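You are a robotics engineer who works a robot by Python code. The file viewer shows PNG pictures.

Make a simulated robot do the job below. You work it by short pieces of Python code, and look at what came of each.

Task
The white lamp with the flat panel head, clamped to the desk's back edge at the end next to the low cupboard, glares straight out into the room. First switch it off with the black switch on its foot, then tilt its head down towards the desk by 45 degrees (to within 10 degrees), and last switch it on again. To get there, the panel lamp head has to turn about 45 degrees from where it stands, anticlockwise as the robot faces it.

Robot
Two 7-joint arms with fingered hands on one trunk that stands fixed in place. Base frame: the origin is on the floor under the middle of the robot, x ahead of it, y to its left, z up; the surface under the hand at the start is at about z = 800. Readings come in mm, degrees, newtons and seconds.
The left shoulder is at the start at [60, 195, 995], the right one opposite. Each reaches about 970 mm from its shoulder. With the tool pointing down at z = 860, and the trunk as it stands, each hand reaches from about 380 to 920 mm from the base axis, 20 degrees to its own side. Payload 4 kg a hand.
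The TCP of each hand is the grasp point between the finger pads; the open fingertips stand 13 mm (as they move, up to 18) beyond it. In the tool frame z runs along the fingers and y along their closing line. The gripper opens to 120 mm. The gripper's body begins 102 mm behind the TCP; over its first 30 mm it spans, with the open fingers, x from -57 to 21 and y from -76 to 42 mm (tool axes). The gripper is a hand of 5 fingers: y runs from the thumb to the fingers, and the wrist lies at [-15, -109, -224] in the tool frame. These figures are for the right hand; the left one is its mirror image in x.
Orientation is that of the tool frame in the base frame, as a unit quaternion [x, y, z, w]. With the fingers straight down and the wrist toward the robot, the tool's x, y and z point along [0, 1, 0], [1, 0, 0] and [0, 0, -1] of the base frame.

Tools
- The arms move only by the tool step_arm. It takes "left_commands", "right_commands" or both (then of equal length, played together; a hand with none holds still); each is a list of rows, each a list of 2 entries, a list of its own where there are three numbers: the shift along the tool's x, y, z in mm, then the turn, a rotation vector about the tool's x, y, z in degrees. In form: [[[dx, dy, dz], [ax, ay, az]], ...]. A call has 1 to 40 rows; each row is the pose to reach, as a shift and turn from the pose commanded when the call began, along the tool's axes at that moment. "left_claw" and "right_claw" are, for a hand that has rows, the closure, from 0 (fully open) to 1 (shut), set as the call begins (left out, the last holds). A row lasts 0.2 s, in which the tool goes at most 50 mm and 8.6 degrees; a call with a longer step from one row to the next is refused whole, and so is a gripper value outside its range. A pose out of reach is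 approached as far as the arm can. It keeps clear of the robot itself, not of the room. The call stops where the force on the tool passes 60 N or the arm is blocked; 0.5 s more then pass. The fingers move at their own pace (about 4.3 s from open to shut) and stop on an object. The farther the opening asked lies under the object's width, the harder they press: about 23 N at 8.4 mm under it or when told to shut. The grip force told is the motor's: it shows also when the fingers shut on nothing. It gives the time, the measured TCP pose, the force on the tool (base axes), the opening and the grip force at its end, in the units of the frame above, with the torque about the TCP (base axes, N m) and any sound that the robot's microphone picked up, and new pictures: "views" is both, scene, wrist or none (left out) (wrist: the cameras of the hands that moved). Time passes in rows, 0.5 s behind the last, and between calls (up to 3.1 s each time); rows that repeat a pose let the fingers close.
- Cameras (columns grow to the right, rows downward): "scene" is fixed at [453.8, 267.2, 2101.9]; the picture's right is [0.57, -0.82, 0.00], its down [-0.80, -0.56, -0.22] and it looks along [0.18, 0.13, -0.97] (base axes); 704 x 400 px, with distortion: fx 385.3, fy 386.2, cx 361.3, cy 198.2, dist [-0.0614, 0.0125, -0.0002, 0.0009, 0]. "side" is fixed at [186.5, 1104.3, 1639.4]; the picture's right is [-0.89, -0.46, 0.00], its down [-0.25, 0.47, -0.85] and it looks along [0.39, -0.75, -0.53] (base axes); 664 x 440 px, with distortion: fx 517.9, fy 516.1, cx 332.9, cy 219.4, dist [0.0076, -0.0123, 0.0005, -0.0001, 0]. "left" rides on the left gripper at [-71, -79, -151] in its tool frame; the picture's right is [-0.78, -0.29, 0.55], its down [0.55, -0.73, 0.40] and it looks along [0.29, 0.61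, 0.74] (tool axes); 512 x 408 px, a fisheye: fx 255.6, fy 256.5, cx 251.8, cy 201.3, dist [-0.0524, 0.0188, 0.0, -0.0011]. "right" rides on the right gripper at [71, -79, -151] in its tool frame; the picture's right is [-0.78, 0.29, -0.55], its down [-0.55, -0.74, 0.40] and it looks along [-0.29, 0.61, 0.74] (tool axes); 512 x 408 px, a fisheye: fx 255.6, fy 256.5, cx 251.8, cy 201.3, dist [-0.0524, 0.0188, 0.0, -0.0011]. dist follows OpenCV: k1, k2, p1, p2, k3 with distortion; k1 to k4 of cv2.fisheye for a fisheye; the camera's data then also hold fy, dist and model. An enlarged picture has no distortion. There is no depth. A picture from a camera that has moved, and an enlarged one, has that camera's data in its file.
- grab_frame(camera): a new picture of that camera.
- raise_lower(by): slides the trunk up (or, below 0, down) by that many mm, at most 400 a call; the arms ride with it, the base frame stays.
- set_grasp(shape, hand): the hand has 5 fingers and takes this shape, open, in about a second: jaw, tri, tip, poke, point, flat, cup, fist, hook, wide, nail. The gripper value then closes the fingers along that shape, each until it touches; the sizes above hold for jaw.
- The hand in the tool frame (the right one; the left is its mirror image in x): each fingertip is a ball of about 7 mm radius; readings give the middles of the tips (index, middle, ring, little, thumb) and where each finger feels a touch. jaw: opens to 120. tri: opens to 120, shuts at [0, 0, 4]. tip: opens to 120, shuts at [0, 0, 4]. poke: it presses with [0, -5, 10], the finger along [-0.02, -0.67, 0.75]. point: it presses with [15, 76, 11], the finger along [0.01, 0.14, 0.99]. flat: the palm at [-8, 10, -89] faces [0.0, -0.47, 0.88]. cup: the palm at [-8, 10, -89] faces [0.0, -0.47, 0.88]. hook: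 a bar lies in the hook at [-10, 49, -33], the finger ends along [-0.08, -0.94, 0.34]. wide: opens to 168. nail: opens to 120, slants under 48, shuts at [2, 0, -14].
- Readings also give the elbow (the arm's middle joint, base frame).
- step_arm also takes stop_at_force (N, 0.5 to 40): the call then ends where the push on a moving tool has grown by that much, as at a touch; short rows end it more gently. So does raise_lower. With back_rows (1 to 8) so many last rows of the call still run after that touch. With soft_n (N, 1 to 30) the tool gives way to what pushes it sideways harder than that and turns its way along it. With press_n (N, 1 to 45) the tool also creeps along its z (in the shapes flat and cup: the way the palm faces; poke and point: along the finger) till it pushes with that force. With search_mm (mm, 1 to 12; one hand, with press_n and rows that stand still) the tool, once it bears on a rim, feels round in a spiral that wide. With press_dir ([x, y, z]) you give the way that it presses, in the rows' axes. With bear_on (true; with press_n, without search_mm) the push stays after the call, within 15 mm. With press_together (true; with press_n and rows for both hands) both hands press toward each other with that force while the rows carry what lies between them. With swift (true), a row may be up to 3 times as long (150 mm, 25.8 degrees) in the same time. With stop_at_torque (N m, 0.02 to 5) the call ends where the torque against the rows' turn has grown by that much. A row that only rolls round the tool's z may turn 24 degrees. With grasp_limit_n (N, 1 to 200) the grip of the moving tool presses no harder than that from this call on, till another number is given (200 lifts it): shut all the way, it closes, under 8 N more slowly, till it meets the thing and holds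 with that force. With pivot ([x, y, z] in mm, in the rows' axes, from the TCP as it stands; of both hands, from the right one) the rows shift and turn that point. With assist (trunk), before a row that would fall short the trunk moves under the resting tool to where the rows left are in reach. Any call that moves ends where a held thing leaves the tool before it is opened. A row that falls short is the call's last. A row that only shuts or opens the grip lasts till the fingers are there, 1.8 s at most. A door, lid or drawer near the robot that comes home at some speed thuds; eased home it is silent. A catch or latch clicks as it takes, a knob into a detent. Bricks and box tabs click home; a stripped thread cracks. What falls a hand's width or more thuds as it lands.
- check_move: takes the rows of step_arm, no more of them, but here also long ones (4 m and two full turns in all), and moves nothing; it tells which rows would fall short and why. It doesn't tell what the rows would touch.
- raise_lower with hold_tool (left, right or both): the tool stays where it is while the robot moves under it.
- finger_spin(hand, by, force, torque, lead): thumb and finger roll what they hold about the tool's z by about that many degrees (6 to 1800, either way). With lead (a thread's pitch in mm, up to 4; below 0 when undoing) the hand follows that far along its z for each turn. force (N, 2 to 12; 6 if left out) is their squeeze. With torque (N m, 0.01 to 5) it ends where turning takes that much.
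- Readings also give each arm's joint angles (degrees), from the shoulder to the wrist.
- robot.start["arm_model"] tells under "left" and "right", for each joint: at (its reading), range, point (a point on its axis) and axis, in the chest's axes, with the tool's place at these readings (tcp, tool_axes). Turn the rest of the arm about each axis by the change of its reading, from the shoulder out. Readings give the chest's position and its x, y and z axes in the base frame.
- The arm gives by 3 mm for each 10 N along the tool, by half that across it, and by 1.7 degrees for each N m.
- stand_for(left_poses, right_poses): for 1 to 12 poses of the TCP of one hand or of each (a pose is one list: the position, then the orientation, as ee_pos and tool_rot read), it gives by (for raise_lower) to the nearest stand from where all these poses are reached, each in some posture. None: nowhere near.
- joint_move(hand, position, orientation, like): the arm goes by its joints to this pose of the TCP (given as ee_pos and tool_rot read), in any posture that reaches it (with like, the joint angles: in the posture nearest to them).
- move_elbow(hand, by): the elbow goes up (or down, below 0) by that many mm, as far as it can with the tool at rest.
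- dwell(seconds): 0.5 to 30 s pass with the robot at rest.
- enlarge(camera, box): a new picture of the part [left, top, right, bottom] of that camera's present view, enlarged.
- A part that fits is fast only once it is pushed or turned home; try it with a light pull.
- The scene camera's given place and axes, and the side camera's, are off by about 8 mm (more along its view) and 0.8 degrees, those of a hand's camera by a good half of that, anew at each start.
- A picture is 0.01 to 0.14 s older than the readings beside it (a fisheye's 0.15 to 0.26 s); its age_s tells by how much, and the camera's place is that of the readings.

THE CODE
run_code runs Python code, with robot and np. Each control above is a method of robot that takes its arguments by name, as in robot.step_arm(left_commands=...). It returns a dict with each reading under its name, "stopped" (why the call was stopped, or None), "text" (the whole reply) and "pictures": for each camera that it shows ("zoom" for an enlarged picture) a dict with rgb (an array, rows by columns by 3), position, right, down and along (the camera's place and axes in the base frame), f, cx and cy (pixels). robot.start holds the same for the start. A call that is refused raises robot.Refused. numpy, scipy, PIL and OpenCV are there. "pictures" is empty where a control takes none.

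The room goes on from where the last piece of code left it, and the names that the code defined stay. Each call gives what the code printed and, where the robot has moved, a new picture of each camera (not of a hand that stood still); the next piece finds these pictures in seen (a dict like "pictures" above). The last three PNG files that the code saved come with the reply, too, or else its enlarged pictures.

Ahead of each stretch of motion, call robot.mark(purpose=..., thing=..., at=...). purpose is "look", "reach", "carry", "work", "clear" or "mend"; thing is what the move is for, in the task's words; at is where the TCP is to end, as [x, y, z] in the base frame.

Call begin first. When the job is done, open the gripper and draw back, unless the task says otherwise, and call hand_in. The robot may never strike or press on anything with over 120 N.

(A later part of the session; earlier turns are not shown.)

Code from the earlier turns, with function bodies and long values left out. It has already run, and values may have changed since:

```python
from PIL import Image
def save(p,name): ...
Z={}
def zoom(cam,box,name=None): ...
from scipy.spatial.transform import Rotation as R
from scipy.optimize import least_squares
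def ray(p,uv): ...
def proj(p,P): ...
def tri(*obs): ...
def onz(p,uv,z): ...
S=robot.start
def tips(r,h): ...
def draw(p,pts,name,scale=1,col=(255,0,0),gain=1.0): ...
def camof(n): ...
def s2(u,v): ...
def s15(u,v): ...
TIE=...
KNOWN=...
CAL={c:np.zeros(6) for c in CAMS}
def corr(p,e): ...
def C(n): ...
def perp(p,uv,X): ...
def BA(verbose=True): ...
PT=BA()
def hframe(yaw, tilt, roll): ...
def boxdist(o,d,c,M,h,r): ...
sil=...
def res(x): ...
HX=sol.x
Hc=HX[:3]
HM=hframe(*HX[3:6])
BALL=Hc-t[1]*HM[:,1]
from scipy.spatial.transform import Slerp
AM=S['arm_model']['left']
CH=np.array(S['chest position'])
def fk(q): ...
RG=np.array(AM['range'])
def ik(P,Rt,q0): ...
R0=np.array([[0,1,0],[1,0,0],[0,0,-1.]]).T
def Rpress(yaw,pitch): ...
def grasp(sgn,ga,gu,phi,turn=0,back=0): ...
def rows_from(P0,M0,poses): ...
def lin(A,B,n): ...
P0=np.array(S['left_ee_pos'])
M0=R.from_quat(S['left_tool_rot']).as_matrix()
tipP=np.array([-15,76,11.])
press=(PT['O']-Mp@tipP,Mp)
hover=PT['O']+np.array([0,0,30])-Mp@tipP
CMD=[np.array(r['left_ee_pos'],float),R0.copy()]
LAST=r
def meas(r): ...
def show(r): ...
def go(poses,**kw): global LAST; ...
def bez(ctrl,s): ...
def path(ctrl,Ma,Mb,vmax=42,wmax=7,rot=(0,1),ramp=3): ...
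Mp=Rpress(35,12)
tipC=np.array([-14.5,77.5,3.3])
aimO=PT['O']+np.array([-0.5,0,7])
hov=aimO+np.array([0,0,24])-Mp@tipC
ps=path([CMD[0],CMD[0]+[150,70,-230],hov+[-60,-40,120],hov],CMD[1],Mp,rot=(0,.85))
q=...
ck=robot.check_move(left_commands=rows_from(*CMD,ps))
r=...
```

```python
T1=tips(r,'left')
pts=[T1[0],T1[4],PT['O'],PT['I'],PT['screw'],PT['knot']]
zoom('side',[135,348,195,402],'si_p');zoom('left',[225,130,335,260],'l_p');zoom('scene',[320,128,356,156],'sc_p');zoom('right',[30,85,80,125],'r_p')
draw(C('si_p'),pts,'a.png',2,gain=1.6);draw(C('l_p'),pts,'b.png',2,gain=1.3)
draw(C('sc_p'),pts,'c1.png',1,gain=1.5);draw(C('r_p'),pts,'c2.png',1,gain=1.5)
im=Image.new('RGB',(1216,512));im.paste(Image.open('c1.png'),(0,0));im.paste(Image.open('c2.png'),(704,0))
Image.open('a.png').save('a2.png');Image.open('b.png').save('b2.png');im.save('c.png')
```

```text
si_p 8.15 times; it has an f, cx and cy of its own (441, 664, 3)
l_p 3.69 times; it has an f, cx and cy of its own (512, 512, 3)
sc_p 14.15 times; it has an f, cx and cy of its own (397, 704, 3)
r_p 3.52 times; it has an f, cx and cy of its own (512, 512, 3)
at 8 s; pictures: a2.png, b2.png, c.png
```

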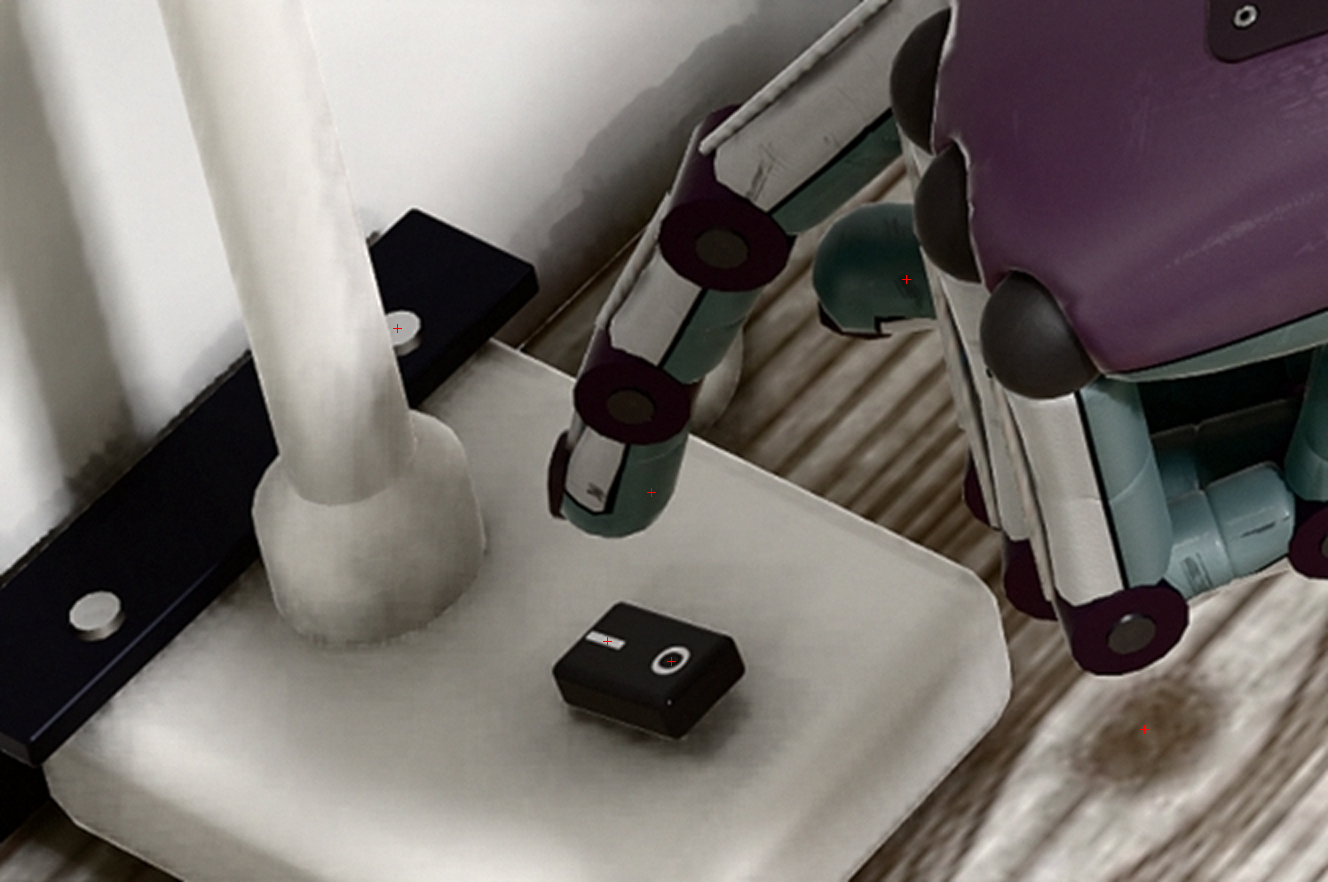

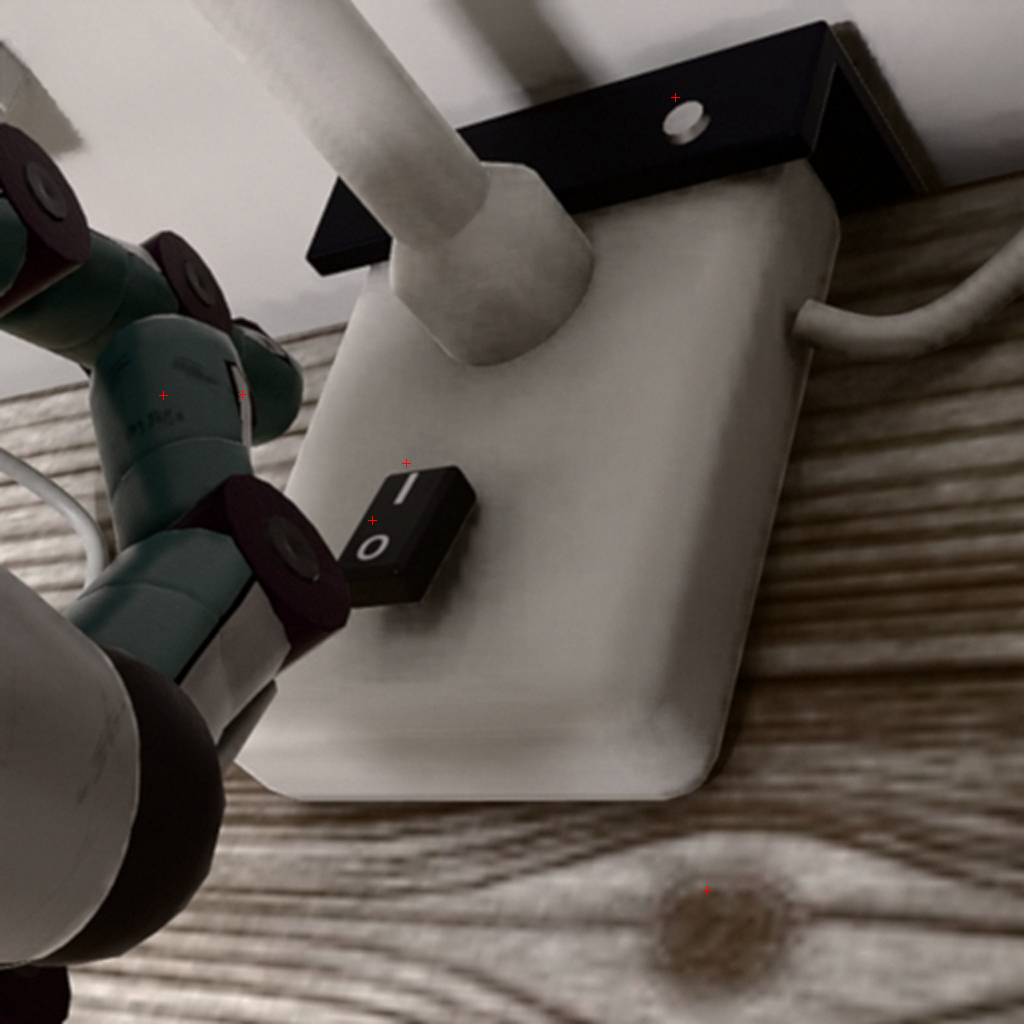

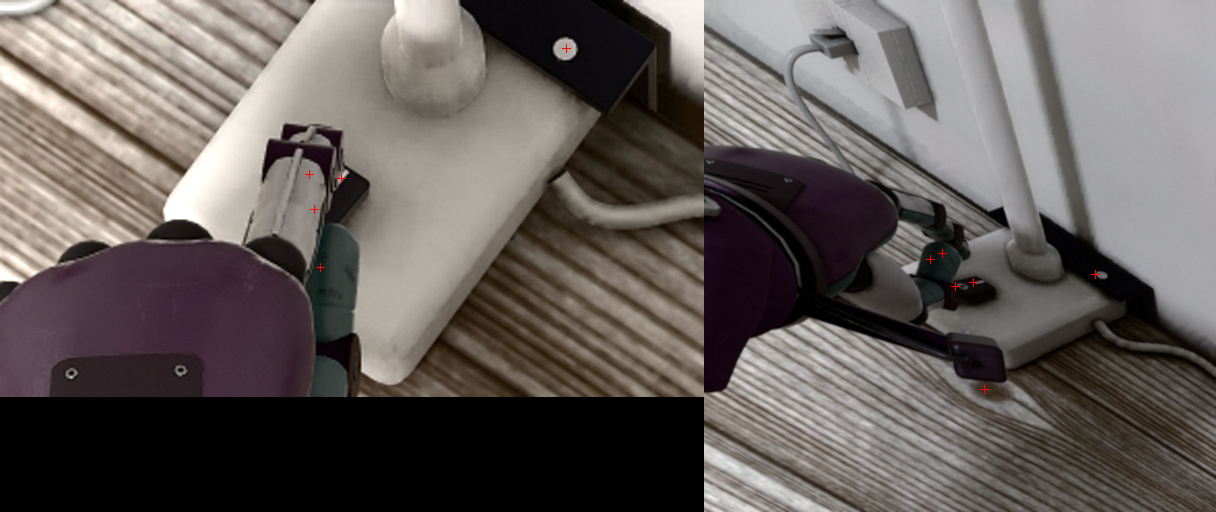

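```python
CAL0={k:v.copy() for k,v in CAL.items()};PT0=dict(PT)
TIE['O'].append(('l_p',s2(373,547.5)));TIE['I'].append(('l_p',s2(406,489)));TIE['screw'].append(('l_p',s2(684,119)));TIE['knot'].append(('l_p',s2(722,930)))
KNOWN+=[(T1[0],'si_p',s2(617,481),.7),(T1[4],'si_p',s2(879,267),.8),(T1[0],'l_p',s2(249,392),.7),(T1[4],'l_p',s2(168,390),.8),(T1[4],'sc_p',(324,257),.8)]
PT=BA()
for n,uv in [('si_p',s2(617,481)),('l_p',s2(249,392))]: print(perp(C(n),uv,T1[0])[0])
print(tri((C('si_p'),s2(617,481)),(C('l_p'),s2(249,392))),T1[0])
print(tri((C('si_p'),s2(670,660)),(C('l_p'),s2(373,547.5))),tri((C('si_p'),s2(605,640)),(C('l_p'),s2(406,489))))
# rocker top corners
for uv in [(622,603),(732,637),(669,702),(554,665)]:
    o,d=ray(C('si_p'),s2(*uv));nn=np.array([.21,0,.98]);print(o+d*((PT['O']-o)@nn)/(d@nn))
```

```text
scene [-3.97 -9.38 23.75 -0.75  0.01  0.14]
side [ 3.03  1.65 -3.97  0.11  0.3  -0.45]
left [ 2.79 -0.28 -8.21  0.01 -0.06 -0.29]
right [-0.94  1.01  0.05  0.04 -0.22 -0.24]
d1 [556.7   59.82 818.27] [0.86 0.72 1.53]
d2 [557.74  -1.78 816.63] [0.94 0.86 1.69]
d3 [533.16  -1.11 818.1 ] [0.9  0.83 1.66]
d4 [532.62  59.65 818.33] [0.84 0.75 1.54]
lid [820.53  50.06 875.64] [1.22 0.73 1.45]
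cloth [ 853.87 -226.82  799.47] [2.31 1.8  3.18]
bluetip [ 515.29 -139.01  801.73] [1.07 1.31 2.19]
knot [770.76 589.56 748.88] [0.99 0.92 1.63]
corner [886.87 401.87 747.09] [1.52 0.9  2.08]
brush [380.55 466.33 752.01] [0.66 0.77 1.44]
O [806.31 629.99 785.29] [0.67 0.65 0.87]
I [817.43 630.11 782.87] [0.7  0.68 0.88]
screw [879.05 603.58 781.11] [0.84 0.6  0.89]
led [217.68 -61.2  257.11] [1.47 1.84 3.61]
del [680.35 748.48 782.93] [1.13 1.64 2.49]
spk [639.43 749.79 781.98] [1.02 1.58 2.35]
ram [440.09 519.1  793.39] [0.98 1.02 2.07]
cost 27.875217635701176
  res knot sc_d [-0.66 -1.49]
  res corner si_d [-1.13 -0.89]
  res del r_foot [-0.35  1.36]
  res tip si_f [-1.57 -0.32]
  res tip si_f [ 1.31 -0.33]
  res tip sc_fl [ 1.32 -0.94]
  res tip l_fr [-0.16 -1.3 ]
[-0.41  0.04]
[ 0.63 -0.25]
(array([809.41, 629.14, 815.32]), [0.0011499700334108, 0.0011499700332379822]) [808.66 629.19 815.91]
(array([806.2 , 630.13, 785.38]), [0.0621189056390325, 0.06211890563915352]) (array([817.35, 630.26, 782.97]), [0.04950648297897411, 0.049506482979117875])
[820.12 624.49 782.33]
[801.23 624.33 786.38]
[801.08 635.64 786.41]
[820.86 635.73 782.17]
at 8 s; pictures: none, as the robot has not moved
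```

```python
tipnow=np.array([809.1,629.2,815.5]);OFFS=CMD[0]-tipnow
tp=[(806.8,629.7,811),(805,630.1,806),(805,630.1,801),(805,630.1,797)]+[(805,630.1,z) for z in np.arange(794.5,786,-1)]
ps=[(np.array(t)+OFFS,Mp) for t in tp]
robot.mark(purpose='work',thing='black switch on the lamp foot',at=(np.array([805,630,789])+OFFS).round().tolist())
r=go(ps,stop_at_force=6)
p=zoom('side',[135,348,195,402],'si_p2')
```

```text
t 10.5 stopped None
left_ee_pos: [736.9, 600.1, 779.9]
left_tool_rot: [0.46, 0.881, 0.096, 0.05]
left_ft_force: [-0.1, -2.0, 3.5]
left_ft_torque: [0.12, -0.27, -0.07]
left_opening: 0.1
left_grasp_force: 0.1
left_shape: point
left_fingertips: [[-15.4, 75.7, 3.9], [9.8, -11.0, -68.5], [23.9, -12.7, -73.4], [35.7, -12.4, -79.3], [-19.4, 46.9, -30.4]]
left_touch: [[-14.4, 75.3, 9.0], -, -, -, -]
left_joint angles: [31.0, 45.8, -4.3, 78.3, -123.0, 10.2, 112.9]
left_elbow: [297.3, 405.0, 1148.5]
left joints allow a turn about the tool's z of: [70.0, -70.0]
trunk travel left (down, up): [-417.0, 173.0]
chest position: [3.0, 0.4, 996.0]
tips [[807.1, 630.2, 792.4], [710.4, 593.6, 844.4], [700.1, 603.6, 848.9], [692.6, 612.7, 854.7], [780.2, 606.6, 819.7]]
err to cmd [2.29 0.11 4.64] [ 0.26 -0.35 -0.14]
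si_p2 8.15 times; it has an f, cx and cy of its own (441, 664, 3)
at 11 s; pictures: scene, left, side, 048_zoom.png
```

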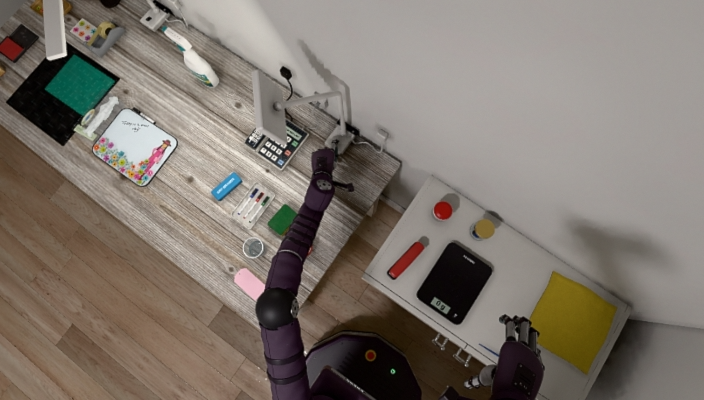

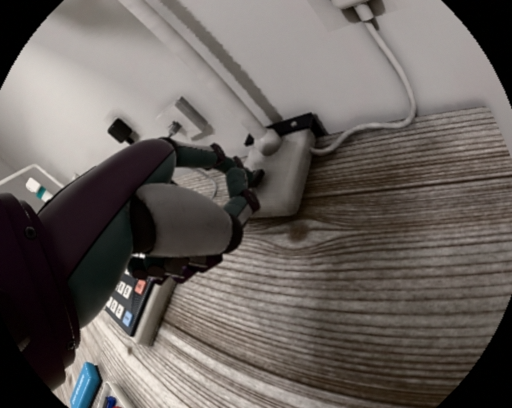

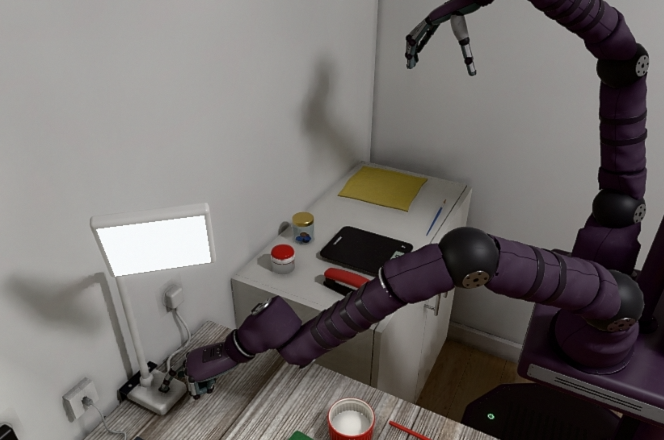

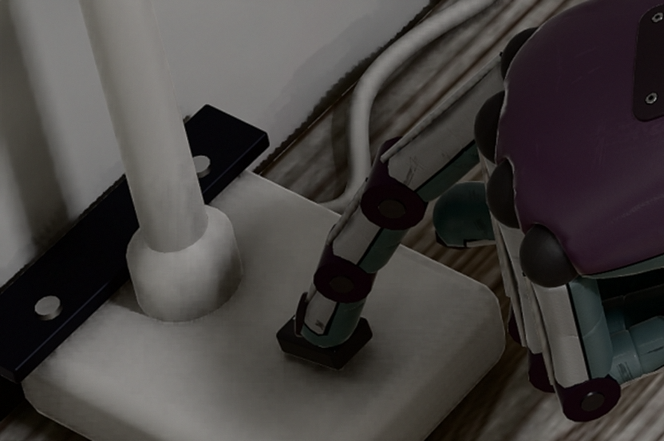

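```python
ps=[(CMD[0]+np.array([-min(3.5,0.9*k),-0.1*k,-1.0*k]),Mp) for k in range(1,7)]
robot.mark(purpose='work',thing='black switch on the lamp foot',at=ps[-1][0].round().tolist())
r=go(ps,stop_at_force=5)
p=zoom('side',[135,348,195,402],'si_p2')
```

```text
t 12.1 stopped None
left_ee_pos: [734.5, 599.6, 776.6]
left_tool_rot: [0.46, 0.881, 0.099, 0.053]
left_ft_force: [-0.3, -0.7, 5.5]
left_ft_torque: [0.18, -0.45, -0.01]
left_opening: 0.1
left_grasp_force: 0.1
left_shape: point
left_fingertips: [[-14.1, 75.3, 4.3], [9.8, -11.0, -68.5], [23.9, -12.7, -73.4], [35.7, -12.4, -79.3], [-19.4, 46.9, -30.4]]
left_touch: [[-17.7, 79.4, 9.0], -, -, -, -]
left_joint angles: [33.7, 45.9, -0.8, 78.8, -127.4, 11.7, 115.1]
left_elbow: [294.6, 416.9, 1147.2]
left joints allow a turn about the tool's z of: [70.0, -80.0]
trunk travel left (down, up): [-417.0, 173.0]
chest position: [1.1, 0.5, 994.1]
heard: click
tips [[803.6, 630.5, 789.2], [707.5, 592.9, 840.9], [697.2, 602.9, 845.3], [689.6, 612.0, 851.1], [777.5, 606.0, 816.7]]
err to cmd [3.39 0.21 7.34] [ 0.4  -0.81 -0.16]
si_p2 8.15 times; it has an f, cx and cy of its own (441, 664, 3)
at 12 s; pictures: scene, left, side, 051_zoom.png
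```

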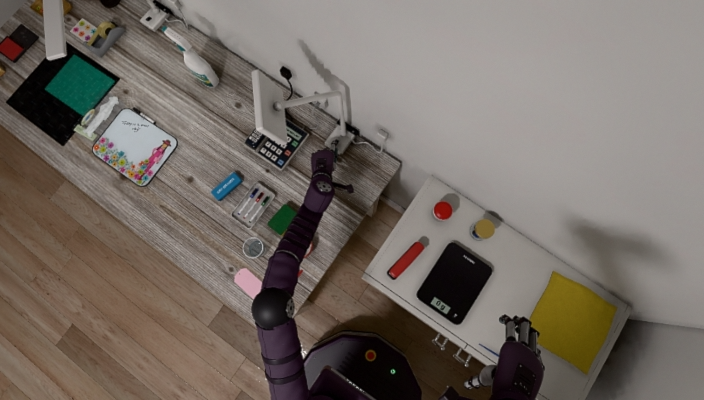

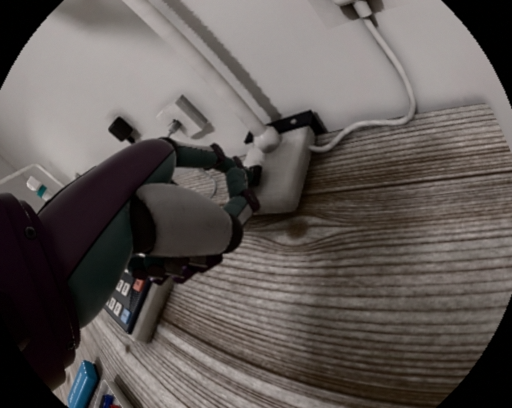

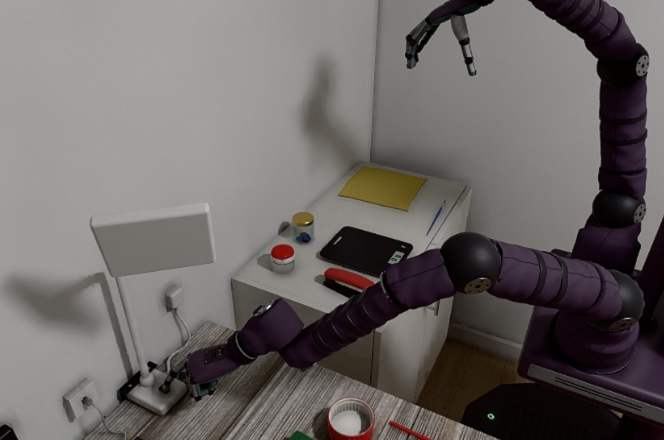

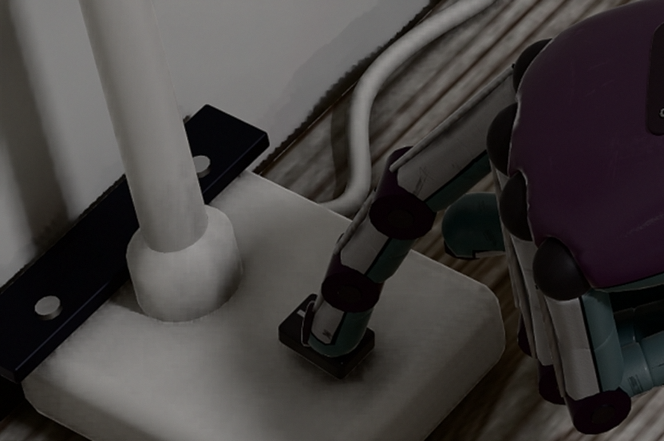

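```python
rays=[ray(C(n),uv) for n,uv in sil]
sol=least_squares(res,HX);HX=sol.x;print(HX,sol.fun.std())
Hc=HX[:3].copy();HM=hframe(*HX[3:6]);Hh=HX[6:9].copy()
o,d=ray(C('sc_head'),s2(735,388));t=np.linalg.lstsq(np.c_[d,HM[:,1]],Hc-o,rcond=None)[0];BALL=Hc-t[1]*HM[:,1];BOFF=t[1];print('ball',BALL,t,o+t[0]*d)
ELB,e=tri((C('sc_head'),s2(1298,270)),(C('r_h'),s2(638,707)));FB,e=tri((C('sc_foot'),(391,130)),(C('si_foot'),(287,195)));print(ELB,FB)
HP=np.array([[-14,77,4],[-14,75,-40],[-19,47,-30],[10,40,-45],[45,35,-60],[0,20,-90],[15,-50,-150],[15,-109,-224],[-71,-79,-151]],float)
HJ=np.array([[-6,67,5],[11,67,5],[28,68,0],[43,69,-18],[0,-67,2],[10,70,-40],[0,-55,-60],[0,20,-95],[15,-50,-150],[15,-109,-224],[-71,-79,-151]],float)
def segd(P,A,B):
    t=np.clip((P-A)@(B-A)/((B-A)@(B-A)),0,1);return np.linalg.norm(P-A-t[:,None]*(B-A),axis=1)
def clear(ps,H,c=None,M_=None,q=None):
    c=Hc if c is None else c;M_=HM if M_ is None else M_
    for P,M in ps:
        W=P+H@M.T
        qq=np.abs((W-c)@M_)-Hh;dh=np.linalg.norm(np.maximum(qq,0),axis=1).min()
        s=''
        if q is not None:
            q,e=ik(P,M,q);s=str(q.round())+str(fk(q)[2][3].round())
        print(P.round(),'head',round(dh),'arm',round(min(segd(W,ELB,BALL).min(),segd(W,ELB,FB).min())),'minz',round(W[:,2].min()),s)
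GA,GU,PHI=-40,10,0
pre=grasp(-1,GA,GU,PHI,0,80)
lift=[(CMD[0]+np.array([1.5,0,8]),Mp),(CMD[0]+np.array([1.5,0,22]),Mp)]
st=lift[-1][0]
ps=lift+path([st,st+[-15,-10,110],[520,545,1090],pre[0]],Mp,pre[1],rot=(0.08,1),ramp=2,wmax=7.5)
print(len(ps));clear(ps,HP,q=np.array(r['left_joint angles']))
print(robot.check_move(left_commands=rows_from(*CMD,ps+[grasp(-1,GA,GU,PHI)]+[grasp(-1,GA,GU,PHI,t) for t in (12,24,36,52)]+[grasp(-1,GA,GU,PHI,48,80)]))['text'])
```

```text
[ 670.92  689.28 1229.15   42.91   17.62   -0.1    74.93    8.81   61.37
    5.8    67.31   52.9     1.38] 0.22746037479526807
ball [ 684.55  674.61 1235.51] [959.29  21.02] [ 684.53  674.58 1235.5 ]
[ 854.36  627.94 1082.25] [857.39 629.66 780.83]
19
[733. 599. 777.] head 223 arm 54 minz 789 [  32.   46.   -3.   79. -122.   11.  111.][ 297.  408. 1148.]
[733. 599. 791.] head 211 arm 54 minz 803 [  30.   45.   -5.   79. -117.   10.  108.][ 297.  402. 1158.]
[730. 598. 804.] head 201 arm 57 minz 816 [  29.   43.   -6.   80. -114.   10.  105.][ 294.  397. 1168.]
[722. 595. 829.] head 188 arm 64 minz 842 [  29.   39.   -5.   84. -115.   11.  104.][ 280.  396. 1186.]
[706. 591. 864.] head 188 arm 80 minz 882 [  34.   33.    3.   90. -130.   16.  110.][ 248.  406. 1209.]
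[689. 587. 895.] head 181 arm 96 minz 916 [  39.   28.    8.   96. -142.   20.  114.][ 220.  409. 1227.]
[673. 583. 923.] head 173 arm 114 minz 947 [  43.   24.   13.  100. -152.   22.  117.][ 195.  408. 1243.]
[658. 581. 949.] head 145 arm 131 minz 976 [  47.   20.   16.  104. -162.   25.  120.][ 173.  403. 1257.]
[643. 578. 975.] head 120 arm 148 minz 1003 [  69.   20.   41.  109. -164.   31.  109.][ 137.  427. 1250.]
[ 628.  577. 1000.] head 101 arm 160 minz 1025 [  90.   29.   68.  113. -164.   37.   91.][  97.  467. 1217.]
[ 615.  576. 1025.] head 90 arm 159 minz 1032 [  98.   42.   84.  116. -164.   43.   71.][  65.  509. 1157.]
[ 602.  575. 1051.] head 86 arm 159 minz 1040 [ 100.   55.   95.  119. -164.   47.   50.][  49.  536. 1086.]
[ 591.  576. 1077.] head 92 arm 159 minz 1050 [ 100.   64.  102.  121. -164.   47.   34.][  42.  546. 1037.]
[ 581.  578. 1105.] head 88 arm 159 minz 1061 [ 102.   67.  106.  122. -164.   43.   25.][  31.  547. 1021.]
[ 574.  581. 1134.] head 80 arm 157 minz 1075 [ 104.   67.  108.  121. -164.   37.   20.][  18.  545. 1024.]
[ 569.  587. 1166.] head 78 arm 152 minz 1093 [ 106.   66.  110.  119. -164.   30.   15.][   7.  542. 1034.]
[ 571.  597. 1202.] head 81 arm 142 minz 1118 [ 107.   63.  112.  115. -162.   22.   11.][   3.  539. 1051.]
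[ 576.  605. 1227.] head 80 arm 133 minz 1137 [ 107.   61.  112.  110. -160.   16.    8.][   7.  537. 1064.]
[ 581.  610. 1238.] head 79 arm 129 minz 1146 [ 106.   60.  112.  108. -159.   14.    6.][  11.  537. 1071.]
left hand would fall short: row 24, 25 (row 24: joint 3, 5 at its end (1 is at the shoulder); short by 5.0 mm and 10.0 degrees; another posture of the arm reaches the last pose; with assist the robot looks for a place from which the rows are in reach)
left fingertips at the last pose, as now bent (base frame): [[618.0, 576.0, 1285.0], [526.0, 569.0, 1216.0], [512.0, 575.0, 1220.0], [501.0, 579.0, 1225.0], [588.0, 558.0, 1257.0]]
at 12 s; pictures: scene, side
```

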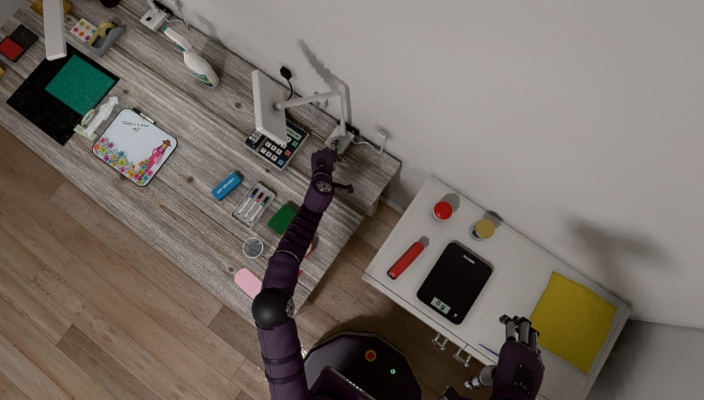

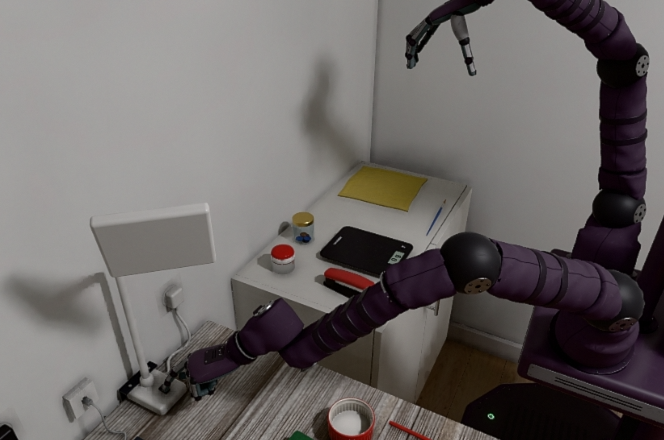

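```python
qn=np.array(r['left_joint angles'])
for P,M in lift: qn,_=ik(P,M,qn)
for PHI in (0,12):
  pre=grasp(-1,GA,GU,PHI,0,80)
  for seed in ([30,10,-10,105,-70,-55,40],[0,10,-50,105,-60,-65,20],[60,15,30,105,-70,-45,60]):
    qt,e=ik(*pre,np.array(seed,float));print('PHI',PHI,'target',qt.round(),round(e,1),fk(qt)[2][3].round())
    pj=[fk(qn+(qt-qn)*s)[:2] for s in np.linspace(0,1,17)[1:]]
    pj=[(P,R.from_matrix(M).as_matrix()) for P,M in pj]
    clear(pj[1::2],HP)
    print(robot.check_move(left_commands=rows_from(*CMD,lift+pj+[grasp(-1,GA,GU,PHI)]+[grasp(-1,GA,GU,PHI,t) for t in (12,24,36,52)]+[grasp(-1,GA,GU,PHI,48,80)]))['text'].split('\n')[0])
```

```text
PHI 0 target [ 31.  -5.  -3. 112. -48. -43. -50.] 0.1 [  67.  321. 1325.]
[715. 597. 832.] head 173 arm 67 minz 842 
[701. 595. 876.] head 149 arm 84 minz 889 
[690. 593. 926.] head 131 arm 104 minz 941 
[679. 593. 980.] head 109 arm 124 minz 999 
[ 666.  595. 1039.] head 65 arm 118 minz 1060 
[ 648.  599. 1104.] head 41 arm 118 minz 1097 
[ 620.  604. 1171.] head 71 arm 124 minz 1120 
[ 581.  610. 1238.] head 79 arm 129 minz 1147 
every row is in reach
PHI 0 target [ -1.  -6. -32. 112. -47. -40. -53.] 0.0 [  55.  334. 1319.]
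[723. 589. 841.] head 173 arm 63 minz 851 
[713. 581. 893.] head 148 arm 83 minz 904 
[703. 575. 948.] head 125 arm 106 minz 960 
[ 692.  573. 1006.] head 106 arm 121 minz 1019 
[ 678.  574. 1066.] head 76 arm 120 minz 1080 
[ 656.  581. 1127.] head 71 arm 130 minz 1115 
[ 624.  592. 1186.] head 86 arm 134 minz 1133 
[ 581.  610. 1238.] head 79 arm 129 minz 1147 
every row is in reach
PHI 0 target [ 67.  -5.  30. 112. -48. -45. -47.] 0.1 [  78.  309. 1329.]
[707. 608. 827.] head 173 arm 75 minz 838 
[688. 613. 871.] head 152 arm 92 minz 886 
[672. 618. 923.] head 133 arm 110 minz 944 
[659. 622. 981.] head 108 arm 130 minz 1008 
[ 645.  624. 1044.] head 43 arm 117 minz 1073 
[ 628.  624. 1110.] head 23 arm 108 minz 1100 
[ 607.  620. 1176.] head 60 arm 113 minz 1122 
[ 581.  610. 1238.] head 79 arm 129 minz 1147 
every row is in reach
PHI 12 target [ 31.  -6.  -6. 105. -72. -36. -20.] 0.0 [  60.  320. 1325.]
[717. 606. 840.] head 168 arm 65 minz 852 
[702. 611. 891.] head 139 arm 78 minz 904 
[687. 615. 944.] head 110 arm 94 minz 959 
[ 672.  618. 1000.] head 86 arm 114 minz 1017 
[ 655.  620. 1059.] head 35 arm 96 minz 1078 
[ 635.  621. 1122.] head 19 arm 93 minz 1136 
[ 610.  619. 1187.] head 54 arm 110 minz 1164 
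[ 578.  615. 1254.] head 80 arm 130 minz 1194 
every row is in reach
PHI 12 target [ -1.  -7. -35. 106. -73. -32. -22.] 0.0 [  46.  336. 1319.]
[725. 597. 850.] head 167 arm 58 minz 862 
[715. 596. 910.] head 139 arm 71 minz 922 
[703. 595. 970.] head 103 arm 89 minz 982 
[ 687.  595. 1030.] head 84 arm 97 minz 1043 
[ 668.  597. 1090.] head 50 arm 94 minz 1102 
[ 645.  600. 1148.] head 54 arm 106 minz 1156 
[ 615.  606. 1203.] head 71 arm 120 minz 1178 
[ 578.  615. 1254.] head 80 arm 130 minz 1194 
every row is in reach
PHI 12 target [ 66.  -6.  26. 105. -71. -40. -18.] 0.0 [  74.  306. 1330.]
[708. 617. 834.] head 167 arm 75 minz 847 
[687. 631. 884.] head 143 arm 94 minz 899 
[667. 642. 939.] head 117 arm 113 minz 959 
[649. 649. 999.] head 84 arm 122 minz 1023 
[ 631.  651. 1061.] head 29 arm 105 minz 1087 
[ 614.  646. 1126.] head 10 arm 90 minz 1137 
[ 596.  635. 1191.] head 48 arm 98 minz 1166 
[ 578.  615. 1254.] head 80 arm 130 minz 1194 
every row is in reach
at 12 s; pictures: scene, side
```

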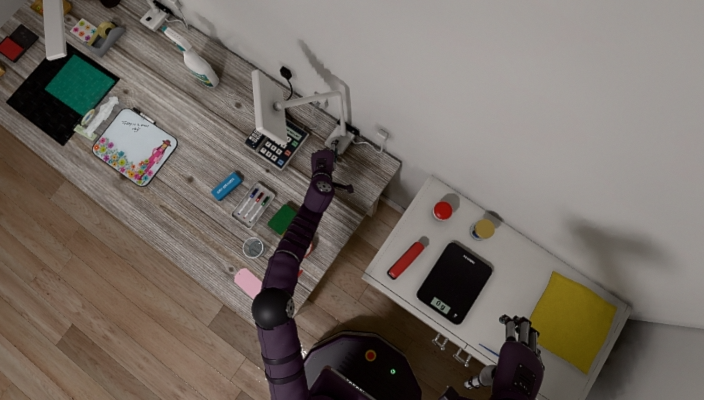

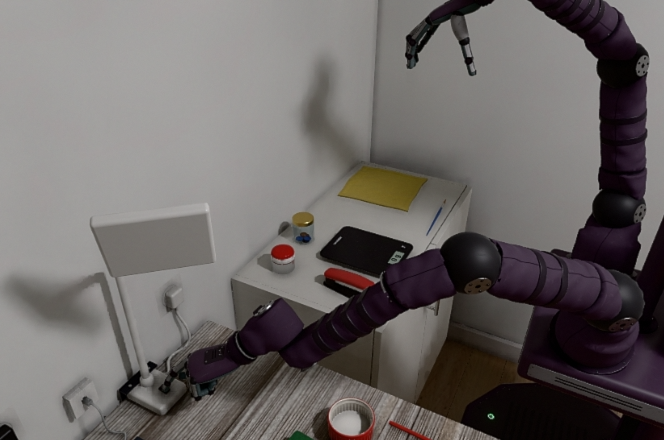

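```python
def resample(dense,start,vmax=42,wmax=7.5,rin=2,rout=3):
    allp=[start]+dense
    Ps=np.array([p[0] for p in allp]);Rs=R.from_matrix([p[1] for p in allp])
    dc=np.maximum(np.linalg.norm(np.diff(Ps,axis=0),axis=1)/vmax,np.degrees((Rs[:-1].inv()*Rs[1:]).magnitude())/wmax)+1e-9
    c=np.r_[0,np.cumsum(dc)];n=int(np.ceil(c[-1]+(rin+rout)/2))
    w=np.array([min(1,(i+1)/(rin+1),(n-i)/(rout+1)) for i in range(n)]);f=np.minimum(np.cumsum(w)/w.sum()*c[-1],c[-1])
    sl=Slerp(c,Rs)
    return [(np.array([np.interp(x,c,Ps[:,j]) for j in range(3)]),sl(x).as_matrix()) for x in f]
def jpath(qa,qb,A,B,bump=np.zeros(7)):
    fa,fb=fk(qa),fk(qb);out=[]
    ea=R.from_matrix(A[1]@fa[1].T).as_rotvec();eb=R.from_matrix(B[1]@fb[1].T).as_rotvec()
    for s in np.linspace(0,1,101)[1:]:
        P,M,_=fk(qa+(qb-qa)*s+bump*4*s*(1-s))
        out.append((P+(1-s)*(A[0]-fa[0])+s*(B[0]-fb[0]),(R.from_rotvec((1-s)*ea+s*eb)*R.from_matrix(M)).as_matrix()))
    return out
PHI=0;pre=grasp(-1,GA,GU,PHI,0,80)
qt,e=ik(*pre,np.array([0,10,-50,105,-60,-65,20.]))
ps=lift+resample(jpath(qn,qt,lift[-1],pre,np.array([0,-3,0,5,0,0,0.])),lift[-1],rin=1)
print(len(ps));clear(ps,HP)
ck=robot.check_move(left_commands=rows_from(*CMD,ps+[grasp(-1,GA,GU,PHI)]+[grasp(-1,GA,GU,PHI,t) for t in (12,24,36,52)]+[grasp(-1,GA,GU,PHI,48,80)]))['text'];print(ck)
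if 'every row' in ck:
    robot.mark(purpose='reach',thing='panel lamp head',at=pre[0].round().tolist())
    r=go(ps)
    if r['stopped'] is None:
        r=robot.set_grasp(shape='jaw',hand='left');show(r)
```

```text
20
[733. 599. 777.] head 223 arm 54 minz 789 
[733. 599. 791.] head 211 arm 54 minz 803 
[728. 595. 803.] head 201 arm 57 minz 815 
[718. 588. 829.] head 182 arm 68 minz 838 
[708. 581. 855.] head 167 arm 81 minz 864 
[698. 575. 882.] head 158 arm 97 minz 890 
[690. 570. 909.] head 152 arm 112 minz 919 
[682. 566. 937.] head 138 arm 127 minz 948 
[675. 563. 965.] head 129 arm 140 minz 977 
[669. 562. 994.] head 120 arm 145 minz 1007 
[ 663.  562. 1023.] head 96 arm 142 minz 1037 
[ 656.  564. 1052.] head 78 arm 141 minz 1067 
[ 649.  567. 1082.] head 69 arm 141 minz 1097 
[ 641.  572. 1111.] head 72 arm 144 minz 1107 
[ 631.  578. 1141.] head 81 arm 147 minz 1116 
[ 619.  586. 1170.] head 88 arm 143 minz 1124 
[ 605.  595. 1198.] head 88 arm 138 minz 1133 
[ 594.  602. 1219.] head 85 arm 133 minz 1140 
[ 585.  607. 1232.] head 81 arm 130 minz 1144 
[ 581.  610. 1238.] head 79 arm 129 minz 1146 
every row is in reach
left fingertips at the last pose, as now bent (base frame): [[618.0, 576.0, 1285.0], [526.0, 569.0, 1216.0], [512.0, 575.0, 1220.0], [501.0, 579.0, 1225.0], [588.0, 558.0, 1257.0]]
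t 17.0 stopped None
left_ee_pos: [582.5, 609.8, 1240.7]
left_tool_rot: [0.609, 0.359, 0.69, -0.155]
left_ft_force: [-0.1, 0.2, -0.3]
left_ft_torque: [0.0, -0.01, -0.01]
left_opening: 114.2
left_grasp_force: 0.1
left_shape: point
left_fingertips: [[-14.9, 75.5, 3.5], [9.8, -11.0, -68.5], [23.9, -12.7, -73.4], [35.7, -12.4, -79.3], [-19.4, 46.9, -30.4]]
left_joint angles: [103.3, 64.0, 115.9, 110.2, -148.1, 19.5, -8.4]
left_elbow: [23.4, 542.7, 1046.3]
left joints allow a turn about the tool's z of: [30.0, -30.0]
trunk travel left (down, up): [-417.0, 173.0]
chest position: [-0.2, 1.1, 995.9]
tips [[637.4, 556.5, 1249.7], [523.3, 572.8, 1246.6], [515.7, 573.7, 1259.5], [509.1, 572.1, 1270.8], [595.0, 552.1, 1236.6]]
err to cmd [ 1.86 -0.33  2.37] [-0.23 -0.11  0.27]
t 17.9 stopped None
left_ee_pos: [581.0, 609.4, 1240.6]
left_tool_rot: [0.611, 0.356, 0.69, -0.154]
left_ft_force: [0.3, -0.2, 0.7]
left_ft_torque: [-0.01, 0.01, -0.02]
left_opening: 106.7
left_grasp_force: 0.0
left_shape: jaw
left_fingertips: [[-5.9, 68.3, 3.4], [10.9, 55.7, 4.3], [27.4, 60.6, 1.0], [46.6, 59.4, -13.2], [-0.5, -61.4, 4.5]]
left_joint angles: [103.3, 63.9, 115.9, 110.3, -148.1, 19.6, -8.3]
left_elbow: [22.8, 546.5, 1049.2]
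trunk travel left (down, up): [-417.0, 173.0]
chest position: [-0.2, 1.1, 995.9]
tips [[628.9, 562.7, 1255.7], [618.0, 575.8, 1267.9], [615.3, 573.8, 1285.1], [600.2, 569.3, 1303.0], [544.6, 655.3, 1221.5]]
at 18 s; pictures: scene, left, side
```

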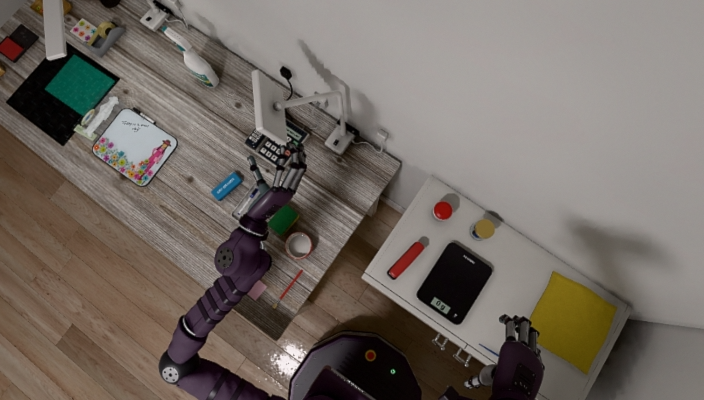

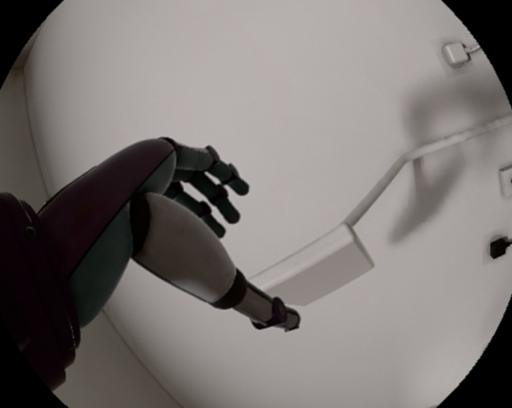

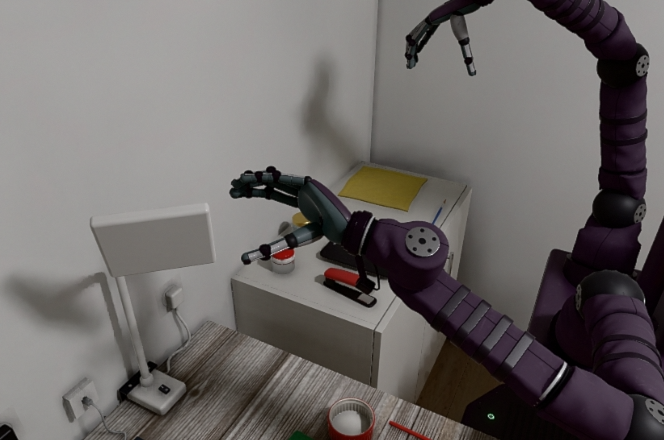

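```python
seq=[grasp(-1,GA,GU,PHI,0,b) for b in (60,40,20,0)]+[grasp(-1,GA,GU,PHI,t) for t in np.arange(4,57,4)]+[grasp(-1,GA,GU,PHI,48,b) for b in (0,40,80)]
print(robot.check_move(left_commands=rows_from(*CMD,seq))['text'])
q=np.array(r['left_joint angles'])
for P,M in seq:
    q,e=ik(P,M,q);print(q.round(),round(e,1),fk(q)[2][3].round())
def boxpts(c,M,h):
    out=[]
    for ax in range(3):
        o=[i for i in range(3) if i!=ax]
        for s1 in(-1,1):
            for s_ in(-1,1):
                for t in np.linspace(-1,1,9 if ax!=1 else 2):
                    v=np.zeros(3);v[ax]=t;v[o[0]]=s1;v[o[1]]=s_;out.append(c+M@(v*(h-1.7)))
    return np.array(out)
zoom('left',[240,190,400,330],'l_h');draw(C('l_h'),np.vstack([boxpts(Hc,HM,Hh),[BALL]]),'a.png',2,gain=1.3)
zoom('side',[135,372,190,408],'si_sw_off');draw(Z['si_sw_off'],[],'b.png',1,gain=1.5)
zoom('scene',[320,128,356,156],'sc_sw_off');draw(Z['sc_sw_off'],[],'c.png',1,gain=1.5)
```

```text
left hand would fall short: row 16, 17, 18, 19, 20, 21 (row 16: joint 3, 5 at its end (1 is at the shoulder); short by 3.0 mm and 5.0 degrees; another posture of the arm reaches the last pose; with assist the robot looks for a place from which the rows are in reach)
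left fingertips at the last pose, as now bent (base frame): [[610.0, 584.0, 1281.0], [600.0, 596.0, 1286.0], [586.0, 604.0, 1294.0], [565.0, 603.0, 1299.0], [567.0, 626.0, 1161.0]]
[ 101.   63.  114.  106. -147.   17.  -10.] 0.0 [  35.  544. 1049.]
[  99.   63.  112.  102. -146.   15.  -12.] 0.0 [  49.  544. 1052.]
[  96.   62.  110.   98. -144.   13.  -13.] 0.0 [  62.  543. 1056.]
[  94.   61.  108.   94. -143.   11.  -15.] 0.0 [  76.  542. 1061.]
[  92.   66.  111.   94. -145.   14.  -14.] 0.0 [  86.  546. 1034.]
[  90.   70.  113.   95. -148.   16.  -14.] 0.0 [  98.  547. 1008.]
[  87.   75.  116.   95. -151.   17.  -13.] 0.0 [110. 545. 983.]
[  85.   79.  119.   95. -154.   19.  -12.] 0.0 [124. 541. 960.]
[  82.   83.  121.   95. -157.   20.  -11.] 0.0 [139. 536. 938.]
[  80.   87.  124.   96. -160.   21.  -10.] 0.0 [154. 528. 918.]
[  77.   90.  127.   96. -163.   22.   -9.] 0.0 [170. 518. 900.]
[  73.   95.  132.   96. -164.   24.  -13.] 0.0 [193. 502. 878.]
[  67.  100.  138.   97. -164.   26.  -18.] 0.0 [221. 479. 857.]
[  61.  104.  145.   97. -164.   28.  -23.] 0.0 [250. 452. 842.]
[  59.  105.  147.   97. -164.   27.  -23.] 7.0 [258. 443. 837.]
[  59.  106.  147.   97. -164.   26.  -20.] 17.3 [256. 444. 835.]
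[  60.  106.  147.   96. -164.   24.  -17.] 27.9 [254. 444. 833.]
[  60.  106.  147.   96. -164.   22.  -13.] 38.8 [252. 444. 831.]
[  59.  106.  147.   97. -164.   26.  -20.] 17.3 [256. 444. 835.]
[  61.  109.  147.  106. -164.   31.  -19.] 21.4 [244. 441. 817.]
[  63.  111.  147.  114. -164.   36.  -18.] 24.9 [233. 437. 802.]
l_h 2.47 times; it has an f, cx and cy of its own (512, 512, 3)
si_sw_off 12.08 times; it has an f, cx and cy of its own (441, 664, 3)
sc_sw_off 14.15 times; it has an f, cx and cy of its own (397, 704, 3)
at 18 s; pictures: scene, left, side, a.png, b.png, c.png
```

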